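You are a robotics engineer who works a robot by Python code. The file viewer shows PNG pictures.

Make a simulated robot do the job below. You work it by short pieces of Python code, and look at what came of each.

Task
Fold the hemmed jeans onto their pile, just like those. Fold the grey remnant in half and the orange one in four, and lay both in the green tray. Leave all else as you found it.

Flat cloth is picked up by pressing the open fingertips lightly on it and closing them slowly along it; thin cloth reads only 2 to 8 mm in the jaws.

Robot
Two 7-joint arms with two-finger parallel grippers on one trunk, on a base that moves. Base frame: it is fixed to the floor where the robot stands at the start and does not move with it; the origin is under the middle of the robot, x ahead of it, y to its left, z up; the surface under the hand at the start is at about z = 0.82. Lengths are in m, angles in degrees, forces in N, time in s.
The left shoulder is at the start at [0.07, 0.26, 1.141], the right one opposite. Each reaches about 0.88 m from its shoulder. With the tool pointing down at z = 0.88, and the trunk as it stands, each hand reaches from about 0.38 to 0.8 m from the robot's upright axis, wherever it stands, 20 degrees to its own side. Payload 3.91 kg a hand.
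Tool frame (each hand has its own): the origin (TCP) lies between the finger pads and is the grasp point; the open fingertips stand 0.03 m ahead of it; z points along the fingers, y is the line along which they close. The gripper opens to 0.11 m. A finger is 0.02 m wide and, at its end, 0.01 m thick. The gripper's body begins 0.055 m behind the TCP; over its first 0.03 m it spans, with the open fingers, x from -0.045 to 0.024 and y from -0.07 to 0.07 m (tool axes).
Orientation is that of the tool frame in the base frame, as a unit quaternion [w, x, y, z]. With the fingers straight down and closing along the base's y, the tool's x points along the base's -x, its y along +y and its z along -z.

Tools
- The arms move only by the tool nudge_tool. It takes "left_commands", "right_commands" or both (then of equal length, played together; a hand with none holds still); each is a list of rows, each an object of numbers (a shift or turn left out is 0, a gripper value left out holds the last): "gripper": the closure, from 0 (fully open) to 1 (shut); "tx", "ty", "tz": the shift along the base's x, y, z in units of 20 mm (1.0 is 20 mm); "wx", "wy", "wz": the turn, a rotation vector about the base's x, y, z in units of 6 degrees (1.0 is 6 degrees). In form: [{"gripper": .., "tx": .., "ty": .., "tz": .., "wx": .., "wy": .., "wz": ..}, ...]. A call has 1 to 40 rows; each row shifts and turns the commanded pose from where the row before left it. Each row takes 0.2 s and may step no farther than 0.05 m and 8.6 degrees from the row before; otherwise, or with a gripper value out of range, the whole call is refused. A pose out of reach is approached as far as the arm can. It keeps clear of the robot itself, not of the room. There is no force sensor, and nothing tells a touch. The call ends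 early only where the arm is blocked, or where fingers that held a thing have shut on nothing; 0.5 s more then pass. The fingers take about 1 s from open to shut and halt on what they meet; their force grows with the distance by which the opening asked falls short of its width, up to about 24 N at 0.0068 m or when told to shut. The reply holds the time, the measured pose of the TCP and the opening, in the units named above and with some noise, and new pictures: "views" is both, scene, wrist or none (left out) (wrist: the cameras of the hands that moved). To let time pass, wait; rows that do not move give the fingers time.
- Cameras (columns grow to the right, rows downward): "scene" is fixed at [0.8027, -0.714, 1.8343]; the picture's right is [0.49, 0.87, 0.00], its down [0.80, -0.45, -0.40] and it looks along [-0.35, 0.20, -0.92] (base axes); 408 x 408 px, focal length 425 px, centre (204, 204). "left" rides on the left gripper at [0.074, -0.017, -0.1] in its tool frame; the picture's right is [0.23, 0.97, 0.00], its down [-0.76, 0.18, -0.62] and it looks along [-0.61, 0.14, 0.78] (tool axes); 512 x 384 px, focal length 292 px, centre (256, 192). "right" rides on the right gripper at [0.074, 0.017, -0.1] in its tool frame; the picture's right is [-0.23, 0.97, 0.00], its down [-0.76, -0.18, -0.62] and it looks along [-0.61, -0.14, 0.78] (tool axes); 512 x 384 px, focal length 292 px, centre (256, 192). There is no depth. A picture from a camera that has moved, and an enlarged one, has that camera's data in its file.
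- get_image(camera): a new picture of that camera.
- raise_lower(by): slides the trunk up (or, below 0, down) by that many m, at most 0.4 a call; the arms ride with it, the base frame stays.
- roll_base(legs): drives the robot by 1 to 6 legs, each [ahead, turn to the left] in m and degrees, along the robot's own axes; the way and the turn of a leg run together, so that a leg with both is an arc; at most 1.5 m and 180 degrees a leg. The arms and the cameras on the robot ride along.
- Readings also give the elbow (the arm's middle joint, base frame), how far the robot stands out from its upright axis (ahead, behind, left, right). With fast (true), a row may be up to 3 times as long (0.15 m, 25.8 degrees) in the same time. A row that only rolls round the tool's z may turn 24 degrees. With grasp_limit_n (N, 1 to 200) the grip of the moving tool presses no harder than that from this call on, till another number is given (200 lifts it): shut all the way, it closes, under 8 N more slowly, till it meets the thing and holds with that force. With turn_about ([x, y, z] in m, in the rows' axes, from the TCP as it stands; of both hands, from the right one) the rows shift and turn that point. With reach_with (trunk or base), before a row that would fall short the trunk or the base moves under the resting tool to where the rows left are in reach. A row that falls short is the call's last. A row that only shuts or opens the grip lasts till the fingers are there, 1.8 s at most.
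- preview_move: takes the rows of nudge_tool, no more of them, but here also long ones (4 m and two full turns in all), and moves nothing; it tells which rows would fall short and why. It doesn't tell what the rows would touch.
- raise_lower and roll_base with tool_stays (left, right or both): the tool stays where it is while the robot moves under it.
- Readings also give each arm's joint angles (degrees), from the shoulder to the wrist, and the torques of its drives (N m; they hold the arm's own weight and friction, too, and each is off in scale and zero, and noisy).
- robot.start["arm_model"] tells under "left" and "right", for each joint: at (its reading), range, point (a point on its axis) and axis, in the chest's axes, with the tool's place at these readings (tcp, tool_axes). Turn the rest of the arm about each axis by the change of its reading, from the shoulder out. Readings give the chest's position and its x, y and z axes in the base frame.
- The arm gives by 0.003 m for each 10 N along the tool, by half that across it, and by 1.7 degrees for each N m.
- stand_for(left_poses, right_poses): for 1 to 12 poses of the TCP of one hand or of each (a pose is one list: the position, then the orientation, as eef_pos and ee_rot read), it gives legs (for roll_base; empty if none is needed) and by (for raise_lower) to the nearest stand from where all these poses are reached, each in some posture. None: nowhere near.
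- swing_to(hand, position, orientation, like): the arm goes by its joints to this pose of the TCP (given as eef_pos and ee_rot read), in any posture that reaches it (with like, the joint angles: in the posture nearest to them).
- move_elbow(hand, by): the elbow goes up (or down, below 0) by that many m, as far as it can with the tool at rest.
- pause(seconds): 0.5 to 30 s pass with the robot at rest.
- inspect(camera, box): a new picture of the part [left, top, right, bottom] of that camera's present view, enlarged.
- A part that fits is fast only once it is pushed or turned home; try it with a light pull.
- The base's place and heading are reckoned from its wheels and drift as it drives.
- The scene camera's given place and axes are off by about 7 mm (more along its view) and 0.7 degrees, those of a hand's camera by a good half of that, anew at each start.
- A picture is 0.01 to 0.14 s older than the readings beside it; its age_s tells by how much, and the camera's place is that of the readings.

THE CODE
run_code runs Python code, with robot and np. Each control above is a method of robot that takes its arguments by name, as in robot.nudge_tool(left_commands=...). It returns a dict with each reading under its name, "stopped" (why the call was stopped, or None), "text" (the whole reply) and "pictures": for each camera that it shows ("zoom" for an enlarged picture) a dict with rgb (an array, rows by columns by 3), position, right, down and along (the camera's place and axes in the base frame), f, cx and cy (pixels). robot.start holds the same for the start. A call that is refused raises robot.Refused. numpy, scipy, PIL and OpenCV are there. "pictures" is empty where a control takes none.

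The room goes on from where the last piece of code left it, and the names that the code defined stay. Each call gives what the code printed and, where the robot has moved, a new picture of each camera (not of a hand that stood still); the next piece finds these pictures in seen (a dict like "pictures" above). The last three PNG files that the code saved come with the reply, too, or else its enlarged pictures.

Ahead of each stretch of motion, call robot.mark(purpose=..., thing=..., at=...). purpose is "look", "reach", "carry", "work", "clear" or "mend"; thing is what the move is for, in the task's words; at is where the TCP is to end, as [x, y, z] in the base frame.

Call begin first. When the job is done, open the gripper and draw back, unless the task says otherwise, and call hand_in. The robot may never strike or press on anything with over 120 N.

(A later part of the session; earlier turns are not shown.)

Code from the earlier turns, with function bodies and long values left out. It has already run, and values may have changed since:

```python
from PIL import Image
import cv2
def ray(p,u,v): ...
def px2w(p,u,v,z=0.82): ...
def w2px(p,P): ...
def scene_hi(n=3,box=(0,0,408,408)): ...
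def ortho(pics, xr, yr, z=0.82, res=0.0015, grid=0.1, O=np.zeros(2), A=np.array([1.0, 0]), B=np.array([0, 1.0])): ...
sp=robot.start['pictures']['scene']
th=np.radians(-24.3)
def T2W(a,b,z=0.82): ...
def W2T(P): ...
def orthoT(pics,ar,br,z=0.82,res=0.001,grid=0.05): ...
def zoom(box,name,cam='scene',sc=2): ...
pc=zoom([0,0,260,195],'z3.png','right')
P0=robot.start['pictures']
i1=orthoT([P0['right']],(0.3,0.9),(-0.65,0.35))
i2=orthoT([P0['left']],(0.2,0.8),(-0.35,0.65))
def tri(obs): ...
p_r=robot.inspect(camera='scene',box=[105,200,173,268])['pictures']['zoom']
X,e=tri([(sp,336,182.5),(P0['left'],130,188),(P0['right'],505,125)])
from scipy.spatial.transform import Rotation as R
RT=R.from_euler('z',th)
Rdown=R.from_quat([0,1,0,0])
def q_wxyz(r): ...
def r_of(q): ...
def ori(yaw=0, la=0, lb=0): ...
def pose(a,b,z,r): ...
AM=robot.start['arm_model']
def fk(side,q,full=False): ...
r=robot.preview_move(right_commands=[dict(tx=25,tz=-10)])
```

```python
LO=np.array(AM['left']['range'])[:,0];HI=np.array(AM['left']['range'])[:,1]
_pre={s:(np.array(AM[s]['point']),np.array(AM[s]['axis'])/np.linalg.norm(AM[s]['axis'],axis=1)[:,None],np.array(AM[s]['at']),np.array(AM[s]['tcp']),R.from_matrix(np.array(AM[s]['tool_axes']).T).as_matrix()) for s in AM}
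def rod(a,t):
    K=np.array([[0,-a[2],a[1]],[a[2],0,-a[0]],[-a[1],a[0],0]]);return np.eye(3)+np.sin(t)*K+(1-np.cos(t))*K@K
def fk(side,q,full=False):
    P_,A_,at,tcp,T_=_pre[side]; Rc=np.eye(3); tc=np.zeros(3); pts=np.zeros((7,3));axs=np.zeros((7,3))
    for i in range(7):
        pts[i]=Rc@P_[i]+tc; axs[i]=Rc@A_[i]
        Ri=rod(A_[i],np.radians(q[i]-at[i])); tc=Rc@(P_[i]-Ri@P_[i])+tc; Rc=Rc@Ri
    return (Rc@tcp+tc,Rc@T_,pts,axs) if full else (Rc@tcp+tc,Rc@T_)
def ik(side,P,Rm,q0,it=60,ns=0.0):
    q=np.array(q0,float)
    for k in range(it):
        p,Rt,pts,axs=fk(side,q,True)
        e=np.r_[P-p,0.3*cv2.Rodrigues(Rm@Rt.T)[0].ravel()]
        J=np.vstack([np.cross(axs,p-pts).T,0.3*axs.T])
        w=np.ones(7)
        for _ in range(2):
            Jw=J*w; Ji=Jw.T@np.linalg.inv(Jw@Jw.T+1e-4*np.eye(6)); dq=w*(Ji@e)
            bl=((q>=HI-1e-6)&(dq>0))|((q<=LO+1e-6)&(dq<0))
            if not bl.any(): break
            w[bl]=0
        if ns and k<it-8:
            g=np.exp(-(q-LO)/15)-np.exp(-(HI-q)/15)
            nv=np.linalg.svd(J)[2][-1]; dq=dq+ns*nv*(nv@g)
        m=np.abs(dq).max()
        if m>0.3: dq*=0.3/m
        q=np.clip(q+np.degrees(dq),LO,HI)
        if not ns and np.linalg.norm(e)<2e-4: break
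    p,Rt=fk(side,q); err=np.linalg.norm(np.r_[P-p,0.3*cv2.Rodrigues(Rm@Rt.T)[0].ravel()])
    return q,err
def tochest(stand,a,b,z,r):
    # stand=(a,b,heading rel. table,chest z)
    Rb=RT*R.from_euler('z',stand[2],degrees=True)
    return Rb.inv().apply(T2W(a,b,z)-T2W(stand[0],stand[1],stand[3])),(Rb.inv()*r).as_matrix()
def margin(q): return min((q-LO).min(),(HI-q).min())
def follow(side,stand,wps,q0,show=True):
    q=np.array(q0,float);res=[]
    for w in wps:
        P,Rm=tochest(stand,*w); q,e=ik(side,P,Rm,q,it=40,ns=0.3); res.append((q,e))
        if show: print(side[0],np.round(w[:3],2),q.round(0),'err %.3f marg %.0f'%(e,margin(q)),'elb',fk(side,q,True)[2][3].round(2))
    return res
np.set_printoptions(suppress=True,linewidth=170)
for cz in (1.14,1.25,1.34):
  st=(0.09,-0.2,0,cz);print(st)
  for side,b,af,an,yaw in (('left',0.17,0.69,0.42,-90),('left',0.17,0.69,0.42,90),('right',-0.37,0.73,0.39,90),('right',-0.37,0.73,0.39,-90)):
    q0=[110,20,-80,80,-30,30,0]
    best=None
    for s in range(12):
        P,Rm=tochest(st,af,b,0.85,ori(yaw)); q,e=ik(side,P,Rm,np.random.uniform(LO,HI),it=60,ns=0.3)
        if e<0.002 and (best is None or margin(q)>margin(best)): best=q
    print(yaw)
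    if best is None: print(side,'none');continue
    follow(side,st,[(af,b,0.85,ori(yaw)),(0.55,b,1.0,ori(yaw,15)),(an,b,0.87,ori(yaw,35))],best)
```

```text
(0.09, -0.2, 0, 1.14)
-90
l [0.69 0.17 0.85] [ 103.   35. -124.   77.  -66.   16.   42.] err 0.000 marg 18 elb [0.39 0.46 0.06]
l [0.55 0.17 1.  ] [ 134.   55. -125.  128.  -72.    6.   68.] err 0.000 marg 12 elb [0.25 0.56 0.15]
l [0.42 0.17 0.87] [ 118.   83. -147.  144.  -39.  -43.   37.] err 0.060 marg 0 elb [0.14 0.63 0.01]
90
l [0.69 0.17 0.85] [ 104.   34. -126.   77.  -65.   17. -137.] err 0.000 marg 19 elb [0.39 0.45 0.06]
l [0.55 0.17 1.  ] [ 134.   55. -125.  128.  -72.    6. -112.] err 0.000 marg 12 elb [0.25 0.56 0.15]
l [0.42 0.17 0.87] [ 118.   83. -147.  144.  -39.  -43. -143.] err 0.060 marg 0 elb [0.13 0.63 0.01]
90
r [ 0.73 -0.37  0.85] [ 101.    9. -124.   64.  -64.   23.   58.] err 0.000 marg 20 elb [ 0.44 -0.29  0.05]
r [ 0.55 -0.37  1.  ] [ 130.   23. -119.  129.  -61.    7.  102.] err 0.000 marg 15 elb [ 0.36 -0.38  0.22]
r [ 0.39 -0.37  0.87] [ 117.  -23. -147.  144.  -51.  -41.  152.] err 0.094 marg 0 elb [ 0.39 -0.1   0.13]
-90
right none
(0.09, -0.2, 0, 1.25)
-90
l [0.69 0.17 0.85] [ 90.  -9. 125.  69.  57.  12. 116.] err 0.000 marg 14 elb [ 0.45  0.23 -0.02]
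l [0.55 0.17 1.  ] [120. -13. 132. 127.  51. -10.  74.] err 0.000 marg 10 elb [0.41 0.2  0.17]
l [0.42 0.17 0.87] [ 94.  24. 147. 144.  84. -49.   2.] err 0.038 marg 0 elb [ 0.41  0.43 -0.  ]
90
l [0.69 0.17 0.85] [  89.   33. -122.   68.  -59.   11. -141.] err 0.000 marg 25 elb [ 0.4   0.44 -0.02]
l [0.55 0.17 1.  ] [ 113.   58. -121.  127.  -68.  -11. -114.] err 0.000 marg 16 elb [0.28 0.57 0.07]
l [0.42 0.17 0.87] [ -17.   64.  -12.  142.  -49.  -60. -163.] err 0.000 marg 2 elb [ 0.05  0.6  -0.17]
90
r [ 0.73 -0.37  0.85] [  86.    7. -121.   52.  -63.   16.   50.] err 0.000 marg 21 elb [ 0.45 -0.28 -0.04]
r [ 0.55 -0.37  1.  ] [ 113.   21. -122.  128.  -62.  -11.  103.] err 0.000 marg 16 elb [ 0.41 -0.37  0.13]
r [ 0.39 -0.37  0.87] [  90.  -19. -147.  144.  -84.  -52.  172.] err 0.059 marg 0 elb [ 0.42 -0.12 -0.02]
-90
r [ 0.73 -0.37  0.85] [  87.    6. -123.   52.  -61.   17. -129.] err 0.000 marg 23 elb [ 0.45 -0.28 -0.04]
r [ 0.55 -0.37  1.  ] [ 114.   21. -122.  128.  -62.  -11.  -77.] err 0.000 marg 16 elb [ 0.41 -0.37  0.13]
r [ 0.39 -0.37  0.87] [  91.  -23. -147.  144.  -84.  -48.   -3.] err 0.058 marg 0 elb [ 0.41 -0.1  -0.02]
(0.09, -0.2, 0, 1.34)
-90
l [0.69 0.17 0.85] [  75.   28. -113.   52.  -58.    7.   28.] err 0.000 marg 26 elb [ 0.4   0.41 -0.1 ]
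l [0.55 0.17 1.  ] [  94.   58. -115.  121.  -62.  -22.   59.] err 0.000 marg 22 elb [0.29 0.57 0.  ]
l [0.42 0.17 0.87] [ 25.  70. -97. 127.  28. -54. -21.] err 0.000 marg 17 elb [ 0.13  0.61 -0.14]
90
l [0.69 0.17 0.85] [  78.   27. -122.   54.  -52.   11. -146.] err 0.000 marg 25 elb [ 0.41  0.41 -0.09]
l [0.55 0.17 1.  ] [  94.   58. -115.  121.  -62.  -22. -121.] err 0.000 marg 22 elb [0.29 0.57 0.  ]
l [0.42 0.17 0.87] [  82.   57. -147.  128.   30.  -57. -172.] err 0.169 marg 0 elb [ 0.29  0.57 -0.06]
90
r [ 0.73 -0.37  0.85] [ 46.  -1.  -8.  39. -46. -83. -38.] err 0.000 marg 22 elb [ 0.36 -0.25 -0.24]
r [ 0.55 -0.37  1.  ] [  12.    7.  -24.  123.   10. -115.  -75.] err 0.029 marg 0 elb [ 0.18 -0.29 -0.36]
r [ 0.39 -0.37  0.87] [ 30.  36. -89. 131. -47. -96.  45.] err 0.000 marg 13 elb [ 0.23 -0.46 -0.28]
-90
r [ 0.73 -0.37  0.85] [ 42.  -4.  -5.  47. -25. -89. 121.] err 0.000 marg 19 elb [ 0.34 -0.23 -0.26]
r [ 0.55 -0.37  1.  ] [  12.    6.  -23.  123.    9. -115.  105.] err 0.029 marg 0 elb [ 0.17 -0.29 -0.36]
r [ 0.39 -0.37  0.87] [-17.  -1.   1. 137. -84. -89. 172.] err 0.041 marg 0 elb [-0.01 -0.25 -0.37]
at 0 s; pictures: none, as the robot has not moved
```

```python
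def dense(wps,n=4):
    out=[wps[0]]
    for w0,w1 in zip(wps[:-1],wps[1:]):
        dr=(w1[3]*w0[3].inv()).as_rotvec()
        for k in range(1,n+1):
            t=k/n; out.append((*(np.array(w0[:3])*(1-t)+np.array(w1[:3])*t),R.from_rotvec(dr*t)*w0[3]))
    return out
def evalp(side,st,wps,q0,label='',n=4):
    res=follow(side,st,dense(wps,n),q0,False)
    print(label,side[0],'maxerr %.3f minmarg %.0f'%(max(e for q,e in res),min(margin(q) for q,e in res)),res[0][0].round(0),res[-1][0].round(0));return res
for st in [(0.11,-0.2,0,1.32),(0.11,-0.15,0,1.32),(0.08,-0.15,0,1.28),(0.13,-0.15,0,1.36)]:
    print(st)
    evalp('left',st,[(0.69,0.17,0.85,ori(-90)),(0.55,0.17,0.99,ori(-90,12)),(0.42,0.17,0.87,ori(-90,25))],[75,28,-113,52,-58,7,28],'f1')
    evalp('right',st,[(0.725,-0.37,0.85,ori(90)),(0.55,-0.37,1.02,ori(90,12)),(0.385,-0.37,0.87,ori(90,25))],[75,28,-113,52,-58,7,28],'f1')
    for y in (0,180):
      evalp('right',st,[(0.415,-0.40,0.85,ori(y,0,30)),(0.42,-0.25,0.99,ori(y,0,0)),(0.42,-0.09,0.88,ori(y,0,-30))],[75,50,-113,110,-58,7,100-y],'f2 %d'%y)
      evalp('left',st,[(0.49,0.25,0.85,ori(y,0,-30)),(0.49,0.0,1.05,ori(y,0,0)),(0.49,-0.22,0.90,ori(y,0,30))],[75,50,-113,110,-58,7,-100+y],'f3 %d'%y)
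```

```text
(0.11, -0.2, 0, 1.32)
f1 l maxerr 0.000 minmarg 10 [  78.   33. -113.   64.  -59.    3.   33.] [ 35.  74. -92. 133. -16. -58.  14.]
f1 r maxerr 0.045 minmarg 0 [  77.    7. -116.   50.  -61.    7.   47.] [  80.  -18. -147.  138.  -84.  -50.  172.]
f2 0 r maxerr 0.144 minmarg 0 [ 49.  55. -96. 123. -38. -22. 136.] [  68.  -23. -112.   62.  -84.   -7.  172.]
f3 0 l maxerr 0.329 minmarg 0 [  91.   50. -130.  133.  -60.  -34. -172.] [  83.  -23. -123.   81.  -84.    6. -166.]
f2 180 r maxerr 0.096 minmarg 0 [ 50.  55. -98. 123. -37. -22. -44.] [  75.  -23. -115.   83.  -84.   -2.   20.]
f3 180 l maxerr 0.032 minmarg 0 [  62.   71. -104.   91.  -41.   19.  -72.] [  83.  -23. -123.   81.  -84.    5.   14.]
(0.11, -0.15, 0, 1.32)
f1 l maxerr 0.000 minmarg 8 [  78.   29. -114.   66.  -59.    2.   40.] [ 42.  65. -96. 135. -31. -67.  32.]
f1 r maxerr 0.029 minmarg 0 [  78.   14. -115.   53.  -60.    7.   44.] [  73.    6. -147.  137.  -84.  -70.  148.]
f2 0 r maxerr 0.136 minmarg 0 [ 49.  62. -96. 121. -37. -15. 129.] [  70.  -23. -117.   63.  -84.   -1.  172.]
f3 0 l maxerr 0.217 minmarg 0 [  96.   36. -147.  131.  -38.  -33. -172.] [  81.  -23. -118.   75.  -84.    4. -172.]
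f2 180 r maxerr 0.065 minmarg 0 [ 50.  62. -97. 121. -36. -15. -51.] [  77.  -23. -119.   87.  -84.    0.   23.]
f3 180 l maxerr 0.064 minmarg 0 [  61.   69. -103.   98.  -39.   13.  -65.] [  82.  -23. -118.   78.  -84.    3.   12.]
(0.08, -0.15, 0, 1.28)
f1 l maxerr 0.000 minmarg 5 [  83.   26. -117.   62.  -61.    8.   39.] [  70.   57. -116.  139.  -55.  -62.   67.]
f1 r maxerr 0.052 minmarg 0 [  82.   10. -119.   46.  -62.   15.   42.] [  86.  -13. -147.  144.  -84.  -51.  172.]
f2 0 r maxerr 0.124 minmarg 0 [ 58.  62. -97. 123. -42. -12. 136.] [  79.  -23. -118.   67.  -84.    8.  172.]
f3 0 l maxerr 0.213 minmarg 0 [ 103.   37. -147.  132.  -39.  -26. -172.] [  88.  -23. -118.   76.  -84.    9. -172.]
f2 180 r maxerr 0.060 minmarg 0 [ 59.  62. -98. 123. -41. -12. -44.] [  84.  -23. -117.   88.  -84.    6.   21.]
f3 180 l maxerr 0.062 minmarg 0 [  69.   69. -104.   98.  -44.   15.  -63.] [  88.  -23. -118.   78.  -84.    9.   10.]
(0.13, -0.15, 0, 1.36)
f1 l maxerr 0.000 minmarg 12 [  72.   30. -111.   66.  -57.   -3.   38.] [ 21.  64. -89. 130.   6. -65.  -6.]
f1 r maxerr 0.091 minmarg 0 [  73.   14. -112.   53.  -59.    2.   42.] [  76.  -13. -147.  138.  -84.  -51.  172.]
f2 0 r maxerr 0.137 minmarg 0 [ 42.  60. -95. 117. -31. -16. 123.] [  61.  -23. -116.   58.  -84.  -11.  172.]
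f3 0 l maxerr 0.241 minmarg 0 [  89.   33. -147.  129.  -37.  -38. -172.] [  74.  -23. -119.   72.  -84.   -3. -172.]
f2 180 r maxerr 0.067 minmarg 0 [ 42.  60. -96. 117. -31. -16. -57.] [  70.  -23. -121.   82.  -84.   -6.   21.]
f3 180 l maxerr 0.067 minmarg 0 [  55.   67. -103.   95.  -34.   12.  -68.] [  75.  -23. -119.   75.  -84.   -3.   12.]
at 0 s; pictures: none, as the robot has not moved
```

```python
state=dict(robot.start)
def upd(r):
    for k,v in r.items():
        if k not in('pictures','text'): state[k]=v
    return r
def cur(side): return np.array(state[side+'_eef_pos']),r_of(state[side+'_ee_rot'])
def mkrow(p0,r0,p1,r1,g=None):
    d=(np.array(p1)-p0)/0.02; w=np.degrees((r1*r0.inv()).as_rotvec())/6
    row=dict(tx=float(d[0]),ty=float(d[1]),tz=float(d[2]),wx=float(w[0]),wy=float(w[1]),wz=float(w[2]))
    if g is not None: row['gripper']=float(g)
    return row
M=np.diag([1,-1,1.])
def prev_hyp(side,st,wps,label='',use='left'):
    cp=np.array(state['chest position']);CA=R.from_matrix(np.array(state['chest axes']).T)
    p,r=cur(use);rows=[]
    for w in wps:
        P,Rm=tochest(st,*w)
        if side!=use: P=M@P;Rm=M@Rm@M
        P=cp+CA.apply(P);rr=CA*R.from_matrix(Rm)
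        rows.append(mkrow(p,r,P,rr));p,r=P,rr
    t=robot.preview_move(**{use+'_commands':rows})['text']
    print(label,side,t[:330])
for st in [(0.11,-0.1,0,1.32),(0.06,-0.1,0,1.22),(0.10,0.0,0,1.30)]:
  print(st)
  for la in (0,20):
    prev_hyp('left',st,[(0.6,0.17,0.95,ori(-45)),(0.69,0.17,0.85,ori(-90)),(0.55,0.17,0.99,ori(-90,la/2)),(0.42,0.17,0.87,ori(-90,la))],'f1 %d'%la)
    prev_hyp('right',st,[(0.6,-0.3,0.95,ori(45)),(0.725,-0.37,0.85,ori(90)),(0.55,-0.37,1.02,ori(90,la/2)),(0.385,-0.37,0.87,ori(90,la))],'f1 %d'%la)
```

```text
(0.11, -0.1, 0, 1.32)
f1 0 left left hand would fall short: row 1, 2, 3, 4 (row 1: joint 7 at its end (1 is at the shoulder); short by 0.268 m and 27.0 degrees; another posture of the arm reaches the last pose; with reach_with the robot looks for a place from which the rows are in reach)
f1 0 right left hand would fall short: row 1, 2, 3, 4 (row 1: joint 3, 7 at its end (1 is at the shoulder); short by 0.221 m and 25.0 degrees; another posture of the arm reaches the last pose; with reach_with the robot looks for a place from which the rows are in reach)
f1 20 left left hand would fall short: row 1, 2, 3, 4 (row 1: joint 7 at its end (1 is at the shoulder); short by 0.268 m and 27.0 degrees; another posture of the arm reaches the last pose; with reach_with the robot looks for a place from which the rows are in reach)
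f1 20 right left hand would fall short: row 1, 2, 3, 4 (row 1: joint 3, 7 at its end (1 is at the shoulder); short by 0.221 m and 25.0 degrees; another posture of the arm reaches the last pose; with reach_with the robot looks for a place from which the rows are in reach)
(0.06, -0.1, 0, 1.22)
f1 0 left left hand would fall short: row 1, 2, 3, 4 (row 1: joint 3, 7 at its end (1 is at the shoulder); short by 0.252 m and 27.0 degrees; another posture of the arm reaches the last pose; with reach_with the robot looks for a place from which the rows are in reach)
f1 0 right left hand would fall short: row 1, 2, 3, 4 (row 1: joint 3, 7 at its end (1 is at the shoulder); short by 0.211 m and 26.0 degrees; another posture of the arm reaches the last pose; with reach_with the robot looks for a place from which the rows are in reach)
f1 20 left left hand would fall short: row 1, 2, 3, 4 (row 1: joint 3, 7 at its end (1 is at the shoulder); short by 0.252 m and 27.0 degrees; another posture of the arm reaches the last pose; with reach_with the robot looks for a place from which the rows are in reach)
f1 20 right left hand would fall short: row 1, 2, 3, 4 (row 1: joint 3, 7 at its end (1 is at the shoulder); short by 0.211 m and 26.0 degrees; the last pose is in reach with the trunk moved by 0.05 m; with reach_with the robot looks for a place from which the rows are in reach)
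(0.1, 0.0, 0, 1.3)
f1 0 left left hand would fall short: row 1, 2, 3, 4 (row 1: joint 3, 7 at its end (1 is at the shoulder); short by 0.203 m and 24.0 degrees; another posture of the arm reaches the last pose; with reach_with the robot looks for a place from which the rows are in reach)
f1 0 right left hand would fall short: row 1, 2, 3, 4 (row 1: joint 7 at its end (1 is at the shoulder); short by 0.285 m and 28.0 degrees; another posture of the arm reaches the last pose; with reach_with the robot looks for a place from which the rows are in reach)
f1 20 left left hand would fall short: row 1, 2, 3, 4 (row 1: joint 3, 7 at its end (1 is at the shoulder); short by 0.203 m and 24.0 degrees; another posture of the arm reaches the last pose; with reach_with the robot looks for a place from which the rows are in reach)
f1 20 right left hand would fall short: row 1, 2, 3, 4 (row 1: joint 7 at its end (1 is at the shoulder); short by 0.285 m and 28.0 degrees; another posture of the arm reaches the last pose; with reach_with the robot looks for a place from which the rows are in reach)
at 0 s; pictures: scene
```

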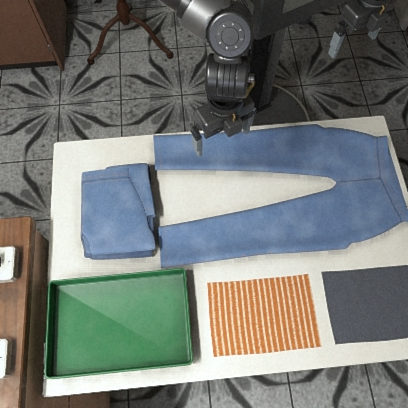

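```python
def selfmotion(side,P,Rm,nseed=25,rng=np.random.default_rng(0)):
    sols=[]
    for s in range(nseed):
        q0=rng.uniform([0,-20,-140,20,-80,-110,-170],[140,85,140,140,80,60,170])
        q,e=ik(side,P,Rm,q0,it=40)
        if e<1e-3: sols.append(q)
    return sols
def show_sm(side,st,w,label=''):
    P,Rm=tochest(st,*w); S=selfmotion(side,P,Rm,60)
    S=[q for q in S if q[1]<90]
    S.sort(key=lambda q:q[2]); print(label,side,np.round(w[:3],2),len(S))
    last=-999
    for q in S:
        if q[2]-last>22:
            last=q[2]; print('    ',q.round(0),'marg %.0f'%margin(q),'elbz %.2f'%(fk(side,q,True)[2][3][2]+st[3]))
st=(0.12,-0.1,0,1.36)
show_sm('right',st,(0.725,-0.37,0.85,ori(90)))
show_sm('right',st,(0.55,-0.37,1.02,ori(90,10)))
show_sm('right',st,(0.385,-0.37,0.87,ori(90,25)))
show_sm('right',st,(0.415,-0.40,0.85,ori(0,0,30)))
show_sm('right',st,(0.42,-0.09,0.88,ori(0,0,-30)))
show_sm('left',st,(0.49,0.25,0.85,ori(0,0,-30)))
show_sm('left',st,(0.49,-0.22,0.90,ori(0,0,30)))
```

```text
right [ 0.72 -0.37  0.85] 50
     [  82.   12. -147.   58.  -33.   20.   61.] marg 0 elbz 1.28
     [  75.   17. -120.   51.  -54.    9.   41.] marg 27 elbz 1.25
     [ 68.  18. -97.  45. -65.  -5.  27.] marg 19 elbz 1.22
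     [ 61.  18. -73.  40. -72. -22.  14.] marg 12 elbz 1.19
     [ 53.  16. -44.  37. -75. -46.  -1.] marg 9 elbz 1.16
     [  36.   -3.   -4.   54.   47.  -90. -132.] marg 20 elbz 1.07
     [  48.  -12.   23.   38.   73.  -64. -169.] marg 3 elbz 1.13
     [ 57. -15.  58.  37.  74. -35. 172.] marg 0 elbz 1.17
     [ 73. -16. 113.  49.  58.   5. 142.] marg 7 elbz 1.24
     [ 81. -11. 143.  57.  37.  19. 120.] marg 4 elbz 1.28
 right [ 0.55 -0.37  1.02] 15
     [ 111.   28. -147.  128.  -41.  -20.   85.] marg 0 elbz 1.46
     [  98.   39. -123.  128.  -63.  -21.   84.] marg 16 elbz 1.39
     [  84.   44. -100.  127.  -80.  -22.   83.] marg 4 elbz 1.32
 right [ 0.38 -0.37  0.87] 35
     [  65.   27. -143.  133.  -58.  -82.  104.] marg 4 elbz 1.19
     [  49.   39. -114.  133.  -84.  -82.  103.] marg 0 elbz 1.14
     [  1.  47. -82. 133.  71. -72. -76.] marg 11 elbz 1.08
     [-31.  28. -25. 133.  20. -72. -73.] marg 11 elbz 1.05
     [-35.   6.   2. 133. -16. -72. -70.] marg 11 elbz 1.04
     [-28. -17.  31. 133. -56. -72. -68.] marg 6 elbz 1.02
 right [ 0.42 -0.4   0.85] 32
     [  72.   58. -141.  113.   -8.   -7.  125.] marg 6 elbz 1.27
     [  52.   65. -108.  113.  -26.   -8.  120.] marg 31 elbz 1.24
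     [ 30.  65. -77. 112. -39. -10. 116.] marg 32 elbz 1.20
     [  5.  57. -38. 111. -59. -14. 111.] marg 25 elbz 1.14
     [ -4.  46. -14. 109. -78. -19. 106.] marg 6 elbz 1.09
     [ 69.  -1. 134. 108.  84. -21. 150.] marg 0 elbz 1.21
 right [ 0.42 -0.09  0.88] 0
 left [0.49 0.25 0.85] 27
     [  80.   54. -146.  100.   -8.    9.  129.] marg 1 elbz 1.29
     [  67.   61. -121.   99.  -24.    7.  121.] marg 26 elbz 1.26
     [ 50.  63. -95.  98. -37.   5. 116.] marg 46 elbz 1.23
     [ 36.  63. -72.  97. -48.   2. 111.] marg 36 elbz 1.20
     [ 17.  56. -40.  95. -66.  -5. 104.] marg 18 elbz 1.15
     [  9.  46. -17.  92. -82. -14.  98.] marg 2 elbz 1.10
     [ 71.   3. 129.  91.  83. -15. 166.] marg 1 elbz 1.22
 left [ 0.49 -0.22  0.9 ] 0
at 0 s; pictures: none, as the robot has not moved
```

```python
import time
def fkb(side,Q):
    P_,A_,at,tcp,T_=_pre[side];n=len(Q);Rc=np.tile(np.eye(3),(n,1,1));tc=np.zeros((n,3));pts=np.zeros((n,7,3));axs=np.zeros((n,7,3))
    for i in range(7):
        pts[:,i]=Rc@P_[i]+tc;axs[:,i]=Rc@A_[i]
        a=A_[i];K=np.array([[0,-a[2],a[1]],[a[2],0,-a[0]],[-a[1],a[0],0]]);t=np.radians(Q[:,i]-at[i])[:,None,None]
        Ri=np.eye(3)+np.sin(t)*K+(1-np.cos(t))*(K@K)
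        tc=np.einsum('nij,nj->ni',Rc,P_[i]-Ri@P_[i])+tc;Rc=Rc@Ri
    return Rc@tcp+tc,Rc@T_,pts,axs
def bestm(side,Ps,Zs):
    # position + tool z only (J7 free), sweep J3; returns best margin and joints
    j3=np.arange(-138,-20,9.);n=len(Ps);m=len(j3)
    Q=np.tile([75,35,0,95,-50,-5,0.],(n*m,1));Q[:,2]=np.tile(j3,n)
    P=np.repeat(Ps,m,0);Z=np.repeat(Zs,m,0);idx=[0,1,3,4,5]
    for k in range(30):
        p,Rt,pts,axs=fkb(side,Q);z=Rt[:,:,2]
        e=np.concatenate([P-p,0.3*(Z-z)],1)
        J=np.concatenate([np.cross(axs,p[:,None]-pts),0.3*np.cross(axs,z[:,None])],2)[:,idx]
        dq=np.linalg.solve(J@J.transpose(0,2,1)+2e-4*np.eye(5),(J@e[...,None]))[...,0]
        dq*=np.minimum(1,0.3/(np.abs(dq).max(1,keepdims=True)+1e-9));Q[:,idx]+=np.degrees(dq)
        Q[:,:6]=np.clip(Q[:,:6],LO[:6]-15,HI[:6]+15);Q[:,3]=np.maximum(Q[:,3],12)
    mg=np.minimum(Q-LO,HI-Q)[:,:6].min(1);mg[np.linalg.norm(e,axis=1)>0.002]=-99
    mg=mg.reshape(n,m);i=mg.argmax(1);return mg.max(1),Q.reshape(n,m,7)[np.arange(n),i]
def chart(dz,zdir,side='left',xs=np.arange(0.2,0.86,0.05),ys=np.arange(0.6,-0.21,-0.05)):
    X,Y=np.meshgrid(xs,ys,indexing='ij');Ps=np.stack([X.ravel(),Y.ravel(),np.full(X.size,dz)],1)
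    zdir=np.array(zdir,float);mg,_=bestm(side,Ps,np.tile(zdir/np.linalg.norm(zdir),(len(Ps),1)))
    print('dz',dz,'dir',zdir);print('     '+' '.join('%4d'%round(y*100) for y in ys))
    for x,row in zip(xs,mg.reshape(X.shape)): print('%.2f '%x+' '.join('%4d'%v if v>0 else '   .' for v in row))
for dz in (-0.15,-0.3,-0.45):
    chart(dz,[0,0,-1])
for dz in (-0.3,-0.45):
    chart(dz,[0.5,0,-0.866]);chart(dz,[0,0.5,-0.866])
```

```text
0.30   18   12    2    6    0    .    .    .    .    .    3    9   12    7    2    .    .
0.35    4    7    9   10    9    5    3    3    4    7   11   17   17   10    5    .    .
0.40    9   10   11   14   16   15   13   13   14   17   21   24   17   12    7    .    .
0.45   13   13   15   16   18   18   18   18   20   22   24   25   18   13    6    .    .
0.50   15   16   17   18   18   18   18   18   20   22   23   24   18   13    4    .    .
0.55   16   17   18   18   18   18   18   18   19   21   21   22   16   10    0    .    .
0.60    9   16   18   18   18   18   18   18   18   19   19   18   12    2    .    .    .
0.65    .    .    9   16   18   18   18   18   18   18   18   12    1    .    .    .    .
0.70    .    .    .    .    .    .    9    9    9    .    .    .    .    .    .    .    .
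0.75    .    .    .    .    .    .    .    .    .    .    .    .    .    .    .    .    .
0.80    .    .    .    .    .    .    .    .    .    .    .    .    .    .    .    .    .
0.85    .    .    .    .    .    .    .    .    .    .    .    .    .    .    .    .    .
dz -0.45 dir [ 0.  0. -1.]
       60   55   50   45   40   35   30   25   20   15   10    5    0   -5  -10  -15  -20
0.20   34   26   19   13    7    4    1    0    1    4    9    7    3    .    .    .    .
0.25   39   31   24   18   12    9    7    6    7   10   14   12   10    3    0    .    .
0.30   33   32   29   23   19   15   13   13   14   16   18   17   13    6    3    .    .
0.35   31   30   28   27   26   23   21   21   19   19   18   19   16   10    4    .    .
0.40   29   28   27   27   27   27   25   24   23   22   22   22   17   13    5    .    .
0.45   27   27   27   27   27   27   26   25   25   24   24   24   18   12    5    .    .
0.50   27   27   27   27   27   27   27   26   26   25   25   24   16   10    2    .    .
0.55   27   27   27   27   27   27   27   27   26   26   25   21   15    6    .    .    .
0.60    .   18   26   27   27   27   27   26   25   25   23   16    9    3    .    .    .
0.65    .    .    .    9   18   23   23   23   22   19   17   11    .    .    .    .    .
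0.70    .    .    .    .    .    .    .    .    .    .    .    .    .    .    .    .    .
0.75    .    .    .    .    .    .    .    .    .    .    .    .    .    .    .    .    .
0.80    .    .    .    .    .    .    .    .    .    .    .    .    .    .    .    .    .
0.85    .    .    .    .    .    .    .    .    .    .    .    .    .    .    .    .    .
dz -0.3 dir [ 0.5    0.    -0.866]
       60   55   50   45   40   35   30   25   20   15   10    5    0   -5  -10  -15  -20
0.20   17    7    .    .    .    .    .    .    .    .    .    .    .    .    .    .    .
0.25   18    9    1    .    .    .    .    .    .    .    .    .    .    .    .    .    .
0.30   22   13    5    .    .    .    .    .    .    .    .    .    .    .    .    .    .
0.35   26   18    9    3    .    .    .    .    .    .    .    .    .    .    .    .    .
0.40   32   23   16    9    4    0    .    .    .    0    6    5    3    .    .    .    .
0.45   39   31   24   17   12    9    6    6    7   10   14   12   10    3    0    .    .
0.50   37   36   32   26   22   18   16   16   17   18   18   17   14    7    3    .    .
0.55   37   36   36   34   31   27   27   26   23   21   19   19   17   11    5    .    .
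0.60   37   36   36   36   33   31   27   27   27   26   24   23   18   13    6    .    .
0.65   37   36   36   36   35   33   31   28   27   27   27   24   19   12    6    .    .
0.70   36   36   36   36   36   35   33   31   29   27   27   24   17   10    3    .    .
0.75    .   27   36   36   36   36   35   33   32   30   26   20   13    5    .    .    .
0.80    .    .    .   11   27   32   35   34   30   25   19   11    .    .    .    .    .
0.85    .    .    .    .    .    .    .    .    .    .    .    .    .    .    .    .    .
dz -0.3 dir [ 0.     0.5   -0.866]
       60   55   50   45   40   35   30   25   20   15   10    5    0   -5  -10  -15  -20
0.20    4    .    .    .    .    .    .    .    .    .    .    .    .    .    .    .    .
0.25    .    0    .    .    .    .    .    .    .    3    .    .    .    .    .    .    .
0.30    5    .    .    .    .    .    .    .    4    6    4    .    .    .    .    .    .
0.35    .    .    .    .    0    4    5    8   10   11    4    2    .    .    .    .    .
0.40    2    0    0    1    3    6    9    9    9   11    7    0    .    .    .    .    .
0.45    6    4    3    4    5    7    9    9    9    9    8    2    .    .    .    .    .
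0.50    9    8    7    6    7    8    9    9    9    9    6    1    .    .    .    .    .
0.55    9    9    9    8    8    8    9    9    9    9    5    .    .    .    .    .    .
0.60   10    9    9    9    9    8    7    7    5    3    .    .    .    .    .    .    .
0.65   23    9    9    9    8    6    5    2    .    .    .    .    .    .    .    .    .
0.70   12   25   22   20   18   17   15   13    8    .    .    .    .    .    .    .    .
0.75    .    .    .    .    .    .    .    .    .    .    .    .    .    .    .    .    .
0.80    .    .    .    .    .    .    .    .    .    .    .    .    .    .    .    .    .
0.85    .    .    .    .    .    .    .    .    .    .    .    .    .    .    .    .    .
dz -0.45 dir [ 0.5    0.    -0.866]
       60   55   50   45   40   35   30   25   20   15   10    5    0   -5  -10  -15  -20
0.20   34   25   18   12    7    3    0    1    2    4    0    .    .    .    .    .    .
0.25   35   27   20   14    9    5    2    3    4    7    6    3    1    0    0    1    .
0.30   37   29   22   17   12    9    7    6    7   10   12    8    5    4    3    3    .
0.35   41   33   27   21   17   14   12    8   12   15   17   13   11    7    6    .    .
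0.40   46   39   32   27   23   20   18   18   18   21   20   16   15   14   11    .    .
0.45   53   46   40   34   30   27   26   25   26   25   21   20   19    7    4    4    .
0.50   58   53   47   42   38   35   34   33   30   27   23   20   17   19   12    5    .
0.55   54   54   54   50   47   44   42   38   35   30   27   25   23   19   13    6    .
0.60   53   53   52   50   48   45   44   40   37   35   32   29   25   18   10    1    .
0.65   39   51   50   49   47   45   45   42   39   36   34   29   22   14    5    .    .
0.70    .   29   42   48   46   45   45   43   41   37   31   23   16    5    .    .    .
0.75    .    .    .   23   32   37   39   39   34   28   21   12    .    .    .    .    .
0.80    .    .    .    .    .    .    .    .    .    .    .    .    .    .    .    .    .
0.85    .    .    .    .    .    .    .    .    .    .    .    .    .    .    .    .    .
dz -0.45 dir [ 0.     0.5   -0.866]
       60   55   50   45   40   35   30   25   20   15   10    5    0   -5  -10  -15  -20
0.20   24   11    .    .    3    .    .    .    .    0    .    .    .    .    .    .    .
0.25   19   10    5    .    .    .    .    .    3    4    .    .    .    .    .    .    .
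0.30   18   11    9    3    0    .    1    4    7    7    0    .    .    .    .    .    .
0.35   18   13    9    8    6    5    5    7    9    9    3    1    .    .    .    .    .
0.40   18   15   10    9    9    9    9    9    9    9    5    1    .    .    .    .    .
0.45   18   17   13    9    9    9    9    9    9    9    6    0    .    .    .    .    .
0.50   19   18   15   12    9    9    9    9    9    9    5    .    .    .    .    .    .
0.55   21   18   17   14   11    9    9    9    9    8    2    4    .    .    .    .    .
0.60   38   32   21   15   13   10    9    9    8   12    9    3    .    .    .    .    .
0.65    .   32   31   33   29   26   23   21   18   12    .    .    .    .    .    .    .
0.70    .    .    .    .    .    .    .    .    .    .    .    .    .    .    .    .    .
0.75    .    .    .    .    .    .    .    .    .    .    .    .    .    .    .    .    .
0.80    .    .    .    .    .    .    .    .    .    .    .    .    .    .    .    .    .
0.85    .    .    .    .    .    .    .    .    .    .    .    .    .    .    .    .    .
at 0 s; pictures: none, as the robot has not moved
```

```python
for side,b,af,an,yaw,q0 in (('left',0.17,0.69,0.42,90,[75,10,-113,52,-58,7,-130]),('right',-0.37,0.725,0.385,90,[75,28,-113,52,-58,7,28])):
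    evalp(side,(0.085,0.017,0,1.30),[(af,b,0.85,ori(yaw)),(0.55,b,1.0,ori(yaw,12)),(an,b,0.87,ori(yaw,25))],q0,'f1')
robot.mark(purpose='reach',thing='hemmed jeans',at=list(map(float,T2W(0.725,-0.37,0.93))))
r=upd(robot.raise_lower(by=0.16))
r=upd(robot.roll_base(legs=[[0.09,-24.0]]))
print(r['text'])
def stand():
    x,y,h=state['robot x, y, heading'];t=W2T([x,y,0]);return (t[0],t[1],h-np.degrees(th),state['chest position'][2])
print(stand())
```

```text
f1 l maxerr 0.000 minmarg 2 [  81.    8. -119.   58.  -60.    8. -126.] [  83.  -10. -145.  134.  -80.  -55.  -25.]
f1 r maxerr 0.000 minmarg 8 [  79.   23. -120.   38.  -59.   19.   23.] [ 37.  79. -93. 136. -16. -55.  14.]
clock: 4.8
left_eef_pos: [0.3646, -0.1697, 1.225]
left_ee_rot: [0.0, 0.204, 0.979, -0.001]
left_width: 0.11
left_joint angles: [124.8, -2.7, -84.0, 119.6, -74.3, 31.6, -141.1]
left_joint torques: [14.53, 3.28, 7.67, -3.39, 0.09, 0.19, 0.08]
left_elbow: [0.517, 0.023, 1.518]
right_eef_pos: [0.2661, -0.5731, 1.2128]
right_ee_rot: [0.002, 0.206, 0.979, 0.001]
right_width: 0.11
right_joint angles: [-16.1, 131.9, 18.9, 124.0, -63.1, 30.9, 144.8]
right_joint torques: [10.62, 12.59, 5.57, -4.22, 0.12, 0.0, 0.15]
right_elbow: [0.026, -0.576, 1.543]
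trunk travel left (down, up): [-0.811, 0.129]
robot x, y, heading: [0.0855, -0.0182, -23.6]
stands out: [0.46, 0.28, 0.32, 0.62]
chest position: [0.0861, -0.0182, 1.3005]
chest axes: [[0.9146, -0.4043, 0.0003], [0.4043, 0.9146, 0.0002], [-0.0003, -0.0001, 1.0]]
(np.float64(0.08541454147894356), np.float64(0.0185969380259717), np.float64(0.6999999999999993), 1.3005)
at 5 s; pictures: scene, right, left
```

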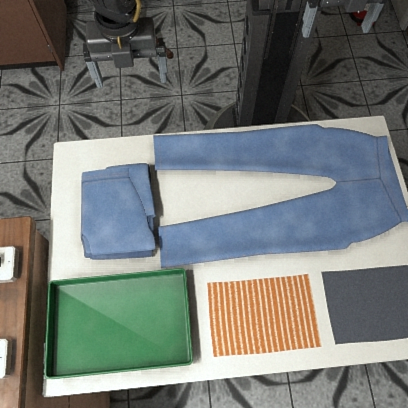

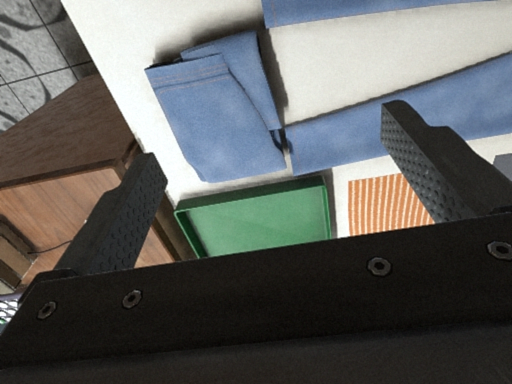

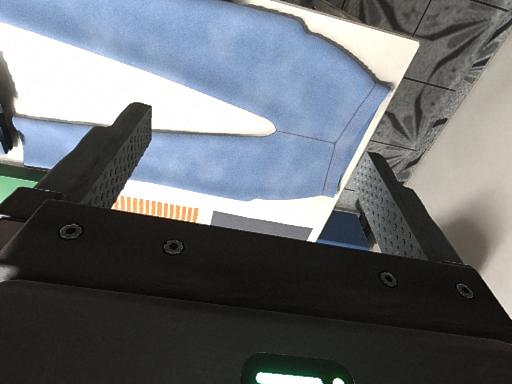

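```python
P1=dict(seen)
pz1=zoom([130,15,310,195],'z1.png','right',sc=2)
def hand_hi(cam,nx=3,ny=2,box=(0,0,512,270)):
    out=[];w=(box[2]-box[0])/nx;h=(box[3]-box[1])/ny
    for i in range(nx):
        for j in range(ny):
            b=[max(0,int(box[0]+i*w)-3),max(0,int(box[1]+j*h)-3),min(512,int(box[0]+(i+1)*w)+3),min(384,int(box[1]+(j+1)*h)+3)]
            out.append(robot.inspect(camera=cam,box=b)['pictures']['zoom'])
    return out
HR1=hand_hi('right');HL1=hand_hi('left')
Image.fromarray(orthoT(HR1,(0.3,1.08),(-0.75,0.35))).save('o1.png')
Image.fromarray(orthoT(HL1,(0.3,1.08),(-0.75,0.35))).save('o2.png')
```

```text
at 5 s; pictures: z1.png, o1.png, o2.png
```

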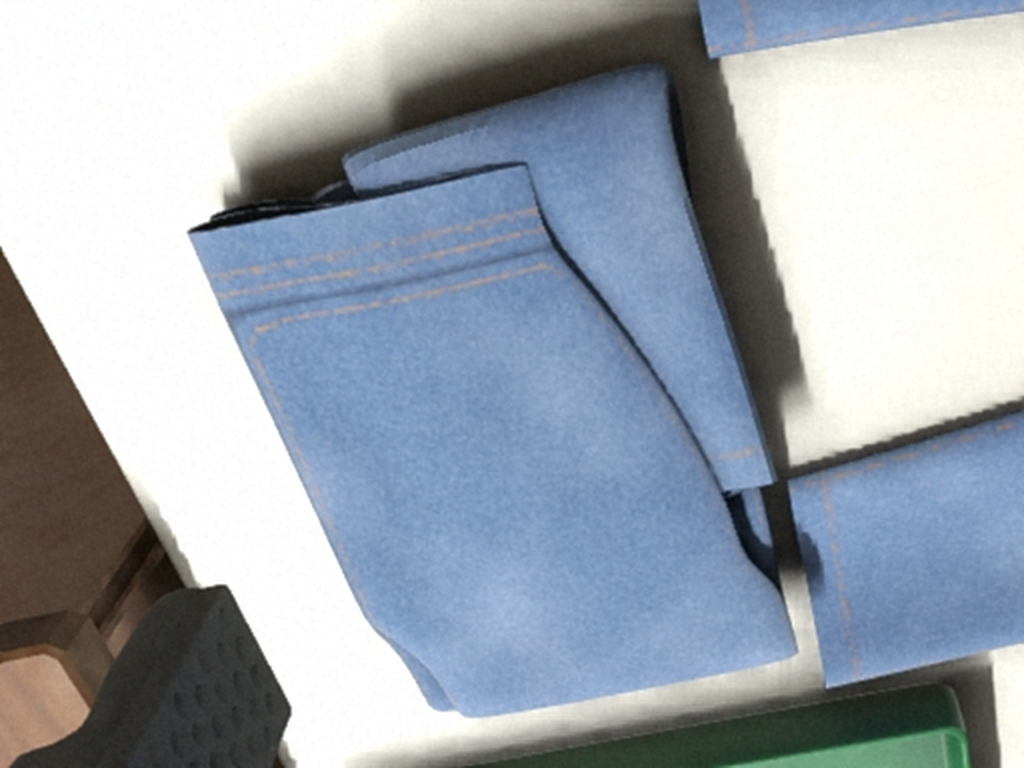

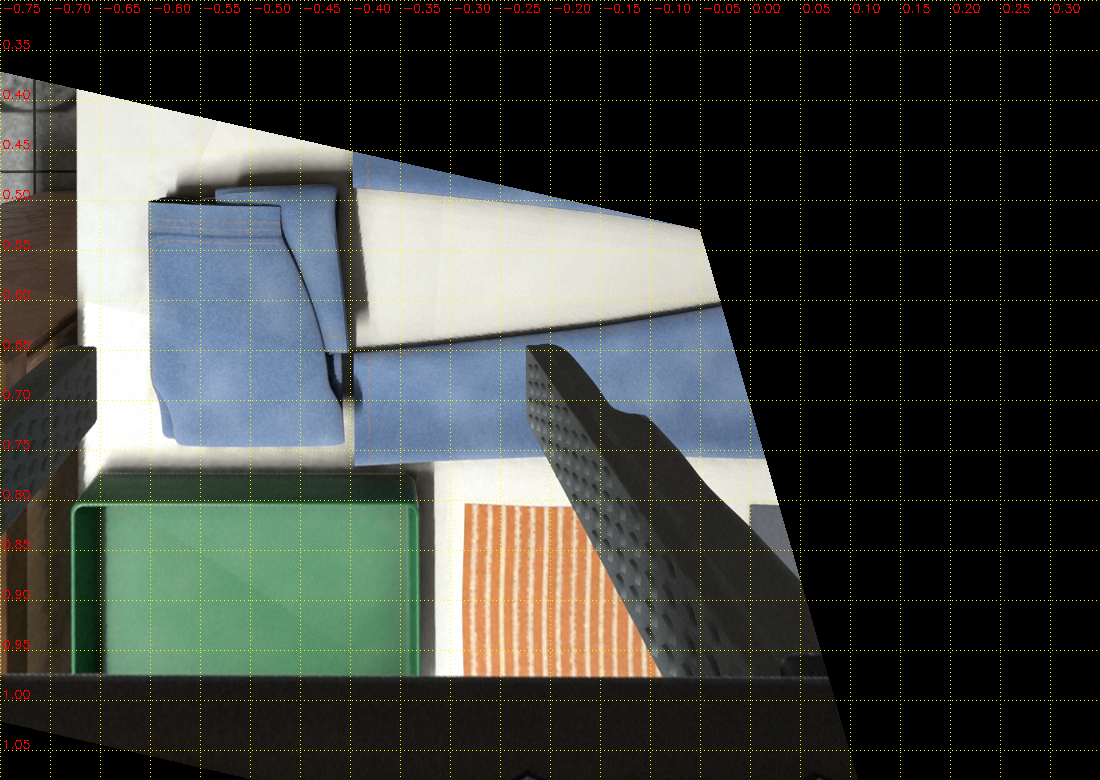

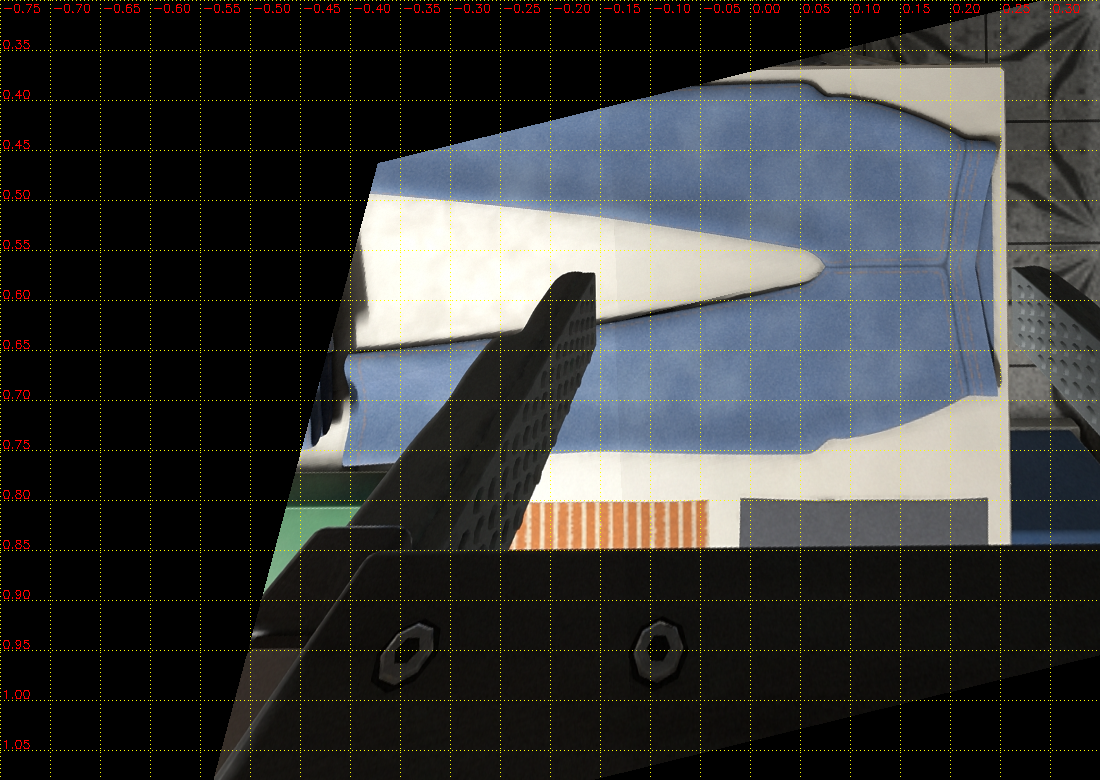

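```python
from scipy.interpolate import PchipInterpolator
cmd={}
def sync(side):
    p,r=cur(side); g=cmd[side][2] if side in cmd else 0.0; cmd[side]=(p,r,g)
sync('left');sync('right')
def G(w): return float(np.clip(1-w/0.11,0,1))
def path(side,wps,n=None,v=0.03,wv=7.0,ease=True):
    """wps: (a,b,z,rot,grip) in table axes; returns per-row samples along a smooth curve"""
    p0,r0,g0=cmd[side]; Ps=[p0];Rs=[r0];Gs=[g0]
    for w in wps:
        Ps.append(T2W(*w[:3]));Rs.append(w[3] if len(w)>3 and w[3] is not None else Rs[-1]);Gs.append(w[4] if len(w)>4 and w[4] is not None else Gs[-1])
    Ps=np.array(Ps);drs=[(b*a.inv()).as_rotvec() for a,b in zip(Rs[:-1],Rs[1:])]
    seg=[max(np.linalg.norm(Ps[i+1]-Ps[i])/v,np.degrees(np.linalg.norm(drs[i]))/wv,1e-3) for i in range(len(drs))]
    s=np.r_[0,np.cumsum(seg)]
    if n is None: n=int(np.ceil(s[-1]*(1.2 if ease else 1)))+ (1 if ease else 0)
    t=np.arange(1,n+1)/n
    if ease:
        tt=np.linspace(0,1,401);vv=np.clip(np.minimum(tt,1-tt)/0.18+0.15,0,1);cc=np.cumsum(vv);cc=(cc-cc[0])/(cc[-1]-cc[0]);t=np.interp(t,tt,cc)
    PT=np.array([W2T(p) for p in Ps]);f=PchipInterpolator(s,PT);out=[]
    for u in t*s[-1]:
        i=min(np.searchsorted(s,u,side='right')-1,len(drs)-1);k=(u-s[i])/seg[i]
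        out.append((T2W(*f(u)),R.from_rotvec(drs[i]*k)*Rs[i],Gs[i]+(Gs[i+1]-Gs[i])*k))
    return out
def rows_of(side,S):
    p,r,g=cmd[side];rows=[]
    for P,Rr,gg in S:
        rows.append(mkrow(p,r,P,Rr,float(np.clip(gg,0,1))));p,r=P,Rr
    return rows
def rep():
    for s in('left','right'):
        p,r=cur(s);e=W2T(p)-W2T(cmd[s][0])
        print(s[0],'T',W2T(p).round(4),'err mm',(e*1000).round(1),'ang %.1f'%np.degrees((r*cmd[s][1].inv()).magnitude()),'w',state[s+'_width'],'q',np.round(state[s+'_joint angles']),'tq',state[s+'_joint torques'])
    print('stand',np.round(stand(),3),'stopped',state['stopped'])
def prev(L=None,Rr=None):
    kw={}
    if L: kw['left_commands']=rows_of('left',L)
    if Rr: kw['right_commands']=rows_of('right',Rr)
    t=robot.preview_move(**kw)['text'];print('preview:',t[:600]);return 'every row' in t
def play(L=None,Rr=None,check=True,quiet=False,**k):
    if check and not prev(L,Rr): print('NOT MOVED');return None
    kw={}
    if L: kw['left_commands']=rows_of('left',L)
    if Rr: kw['right_commands']=rows_of('right',Rr)
    r=upd(robot.nudge_tool(**kw,**k))
    if L: cmd['left']=L[-1]
    if Rr: cmd['right']=Rr[-1]
    if r['stopped']: print(r['text'])
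    if not quiet: rep()
    return r
def both(wl,wr,n=None,**k):
    if n is None: n=max(len(path('left',wl,**k)),len(path('right',wr,**k)))
    return path('left',wl,n=n,**k),path('right',wr,n=n,**k)
def mark(purpose,thing,a,b,z): robot.mark(purpose=purpose,thing=thing,at=list(map(float,T2W(a,b,z))))
L=path('left',[(0.60,0.13,1.05,ori(70),G(0.06)),(0.697,0.17,0.90,ori(90),G(0.05))],v=0.04);print(len(L));prev(L)
L2=path('left',[(0.60,0.13,1.05,ori(70),G(0.06)),(0.697,0.17,0.85,ori(90),G(0.05)),(0.563,0.17,1.0,ori(90,10)),(0.425,0.17,0.87,ori(90,25))],n=40);prev(L2)
st=stand()
P,Rm=tochest(st,0.738,-0.318,0.90,ori(90));print(ik('right',P,Rm,[79,23,-115,45,-59,19,23],ns=0.3))
```

```text
19
preview: every row is in reach
preview: every row is in reach
(array([  85.55273713,   22.12101462, -120.51969365,   47.82493168,  -62.36211467,   17.68508809,   31.90837994]), np.float64(1.5700924586837752e-16))
at 5 s; pictures: scene
```

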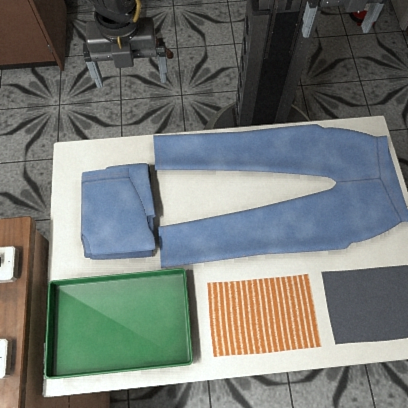

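```python
mark('reach','hemmed jeans',0.738,-0.318,0.90)
ps=pose(0.70,-0.32,1.0,ori(90))
P,Rm=tochest(st,0.70,-0.32,1.0,ori(90));ql,e=ik('right',P,Rm,[85,22,-120,48,-62,18,32],ns=0.3);print(ql)
try:
    r=upd(robot.swing_to(hand='right',position=ps[:3],orientation=ps[3:],like=list(map(float,ql))))
    sync('right');rep()
    L,Rr=both([(0.60,0.13,1.05,ori(70),G(0.06)),(0.697,0.17,0.90,ori(90),G(0.05))],[(0.738,-0.318,0.90,ori(90),G(0.05))],v=0.04)
    r=play(L,Rr)
except robot.Refused as e: print('refused',e)
```

```text
[ 101.06535911   31.36803901 -123.68645491   74.33378793  -65.37025584   16.41367824   44.44106572]
l T [ 0.4027 -0.0044  1.225 ] err mm [0.5 0.2 0. ] ang 0.0 w 0.11 q [ 125.   -3.  -84.  120.  -74.   32. -141.] tq [14.03, 3.26, 7.48, -2.99, 0.09, 0.13, 0.08]
r T [ 0.7004 -0.3206  0.9998] err mm [0. 0. 0.] ang 0.0 w 0.11 q [ 100.   32. -122.   74.  -67.   16.   44.] tq [22.46, -0.82, 6.31, -2.14, 0.03, -0.11, 0.14]
stand [0.085 0.019 0.7   1.3  ] stopped None
preview: every row is in reach
l T [0.6975 0.1697 0.8998] err mm [ 0.5 -0.3 -0.2] ang 0.3 w 0.0489 q [  89.    7. -123.   63.  -59.   13. -120.] tq [24.27, -0.83, 6.86, -1.18, 0.07, 0.09, 0.1]
r T [ 0.737  -0.318   0.9005] err mm [-1.   0.   0.5] ang 0.2 w 0.0499 q [  87.   22. -125.   51.  -59.   20.   36.] tq [25.07, 1.47, 4.54, -2.43, 0.01, -0.06, 0.17]
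stand [0.085 0.019 0.7   1.301] stopped None
at 14 s; pictures: scene, right, left
```

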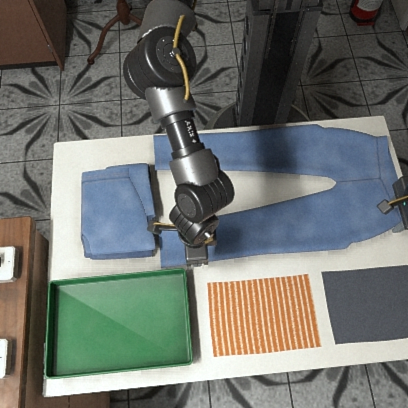

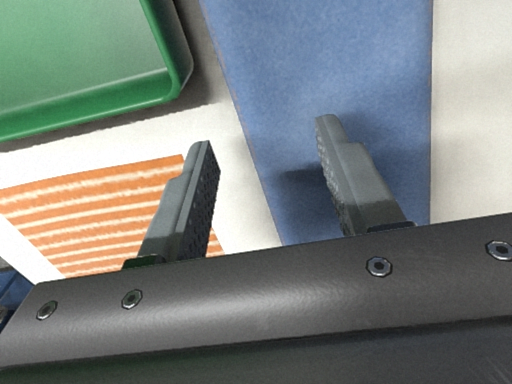

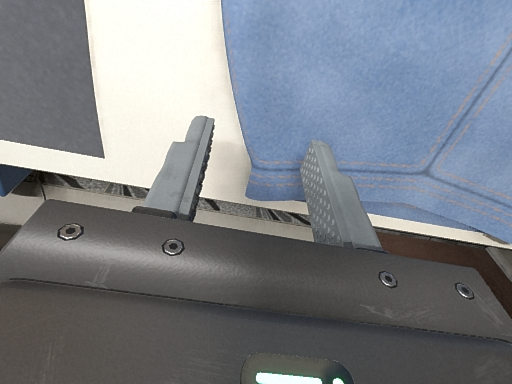

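```python
def foot(side,img,ar,br,res,pose_=None,w=None):
    p,r=pose_ if pose_ else cur(side); w=state[side+'_width'] if w is None else w
    for sg in(-1,1):
        pts=[W2T(p+r.apply([x,sg*(w/2+y),0.03])) for x,y in((-.01,0),(.01,0),(.01,.01),(-.01,.01))]
        cv2.polylines(img,[np.array([[(t[1]-br[0])/res,(t[0]-ar[0])/res] for t in pts]).round().astype(np.int32)],True,(255,0,255),1)
    return img
def handmap(side,z=0.825,half=0.12,res=0.0005,pics=None):
    t=W2T(cur(side)[0]);ar=(t[0]-half,t[0]+half);br=(t[1]-half,t[1]+half)
    pics=pics or [robot.get_image(camera=side)['pictures'][side]]
    return foot(side,orthoT(pics,ar,br,z=z,res=res,grid=0.02),ar,br,res)
Image.fromarray(np.hstack([handmap('right'),handmap('left')])).save('o1.png')
# check the cameras' mounting against the fingertips
ims=[]
for s in('right','left'):
    pic=seen[s];im=cv2.resize(pic['rgb'],None,fx=2,fy=2,interpolation=cv2.INTER_CUBIC);p,r=cur(s);w=state[s+'_width']
    for sg in(-1,1):
        for x,y in((-.01,0),(.01,0),(.01,.01),(-.01,.01)):
            u=w2px(pic,p+r.apply([x,sg*(w/2+y),0.03]))*2;cv2.circle(im,tuple(int(v) for v in u),2,(255,0,255),-1)
    ims.append(im[150:500,250:850])
Image.fromarray(np.hstack(ims)).save('o2.png')
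```

```text
at 14 s; pictures: o1.png, o2.png
```

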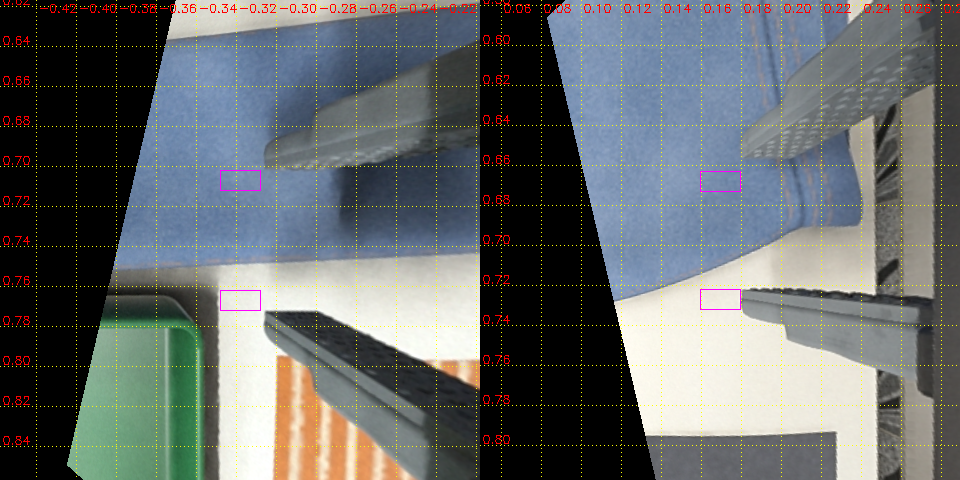

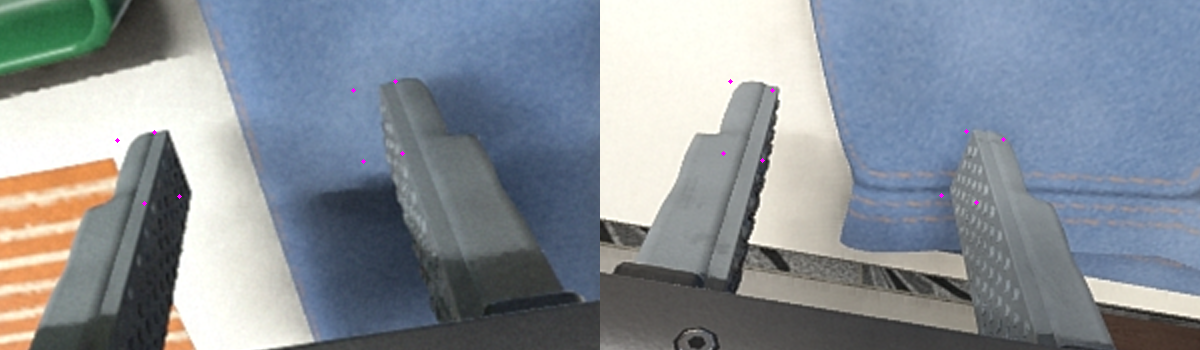

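```python
CORR={'right':(-0.005,0.0015),'left':(-0.002,0.0005)}
def fix(side,p):
    p=dict(p);p['position']=np.array(p['position'])+CORR[side][0]*np.array(p['right'])+CORR[side][1]*np.array(p['down']);return p
def hpic(side): return fix(side,robot.get_image(camera=side)['pictures'][side])
def handmap(side,z=0.825,half=0.12,res=0.0005,pics=None):
    t=W2T(cur(side)[0]);ar=(t[0]-half,t[0]+half);br=(t[1]-half,t[1]+half)
    return foot(side,orthoT(pics or [hpic(side)],ar,br,z=z,res=res,grid=0.02),ar,br,res)
def force(side,t0):
    q=state[side+'_joint angles'];p,Rt,pts,axs=fk(side,q,True);J=np.cross(axs,p+Rt[:,2]*0.03-pts)
    dt=np.array(state[side+'_joint torques'])-np.array(t0)
    return -np.linalg.lstsq(J,dt,rcond=None)[0].round(1)
L,Rr=both([(0.691,0.17,0.854)],[(0.737,-0.325,0.854)],v=0.012)
r=play(L,Rr)
T0={s:state[s+'_joint torques'] for s in('left','right')}
```

```text
preview: every row is in reach
l T [0.692  0.1705 0.8544] err mm [1.  0.5 0.4] ang 0.3 w 0.0491 q [  84.    6. -125.   58.  -56.   12. -122.] tq [23.57, -1.66, 5.81, -1.21, 0.19, 0.15, 0.01]
r T [ 0.7363 -0.3243  0.8549] err mm [-0.7  0.7  0.9] ang 0.2 w 0.0499 q [  82.   19. -127.   43.  -55.   22.   33.] tq [24.8, 2.13, 3.94, -2.86, 0.02, -0.04, 0.22]
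stand [0.085 0.019 0.7   1.301] stopped None
at 15 s; pictures: scene, right, left
```

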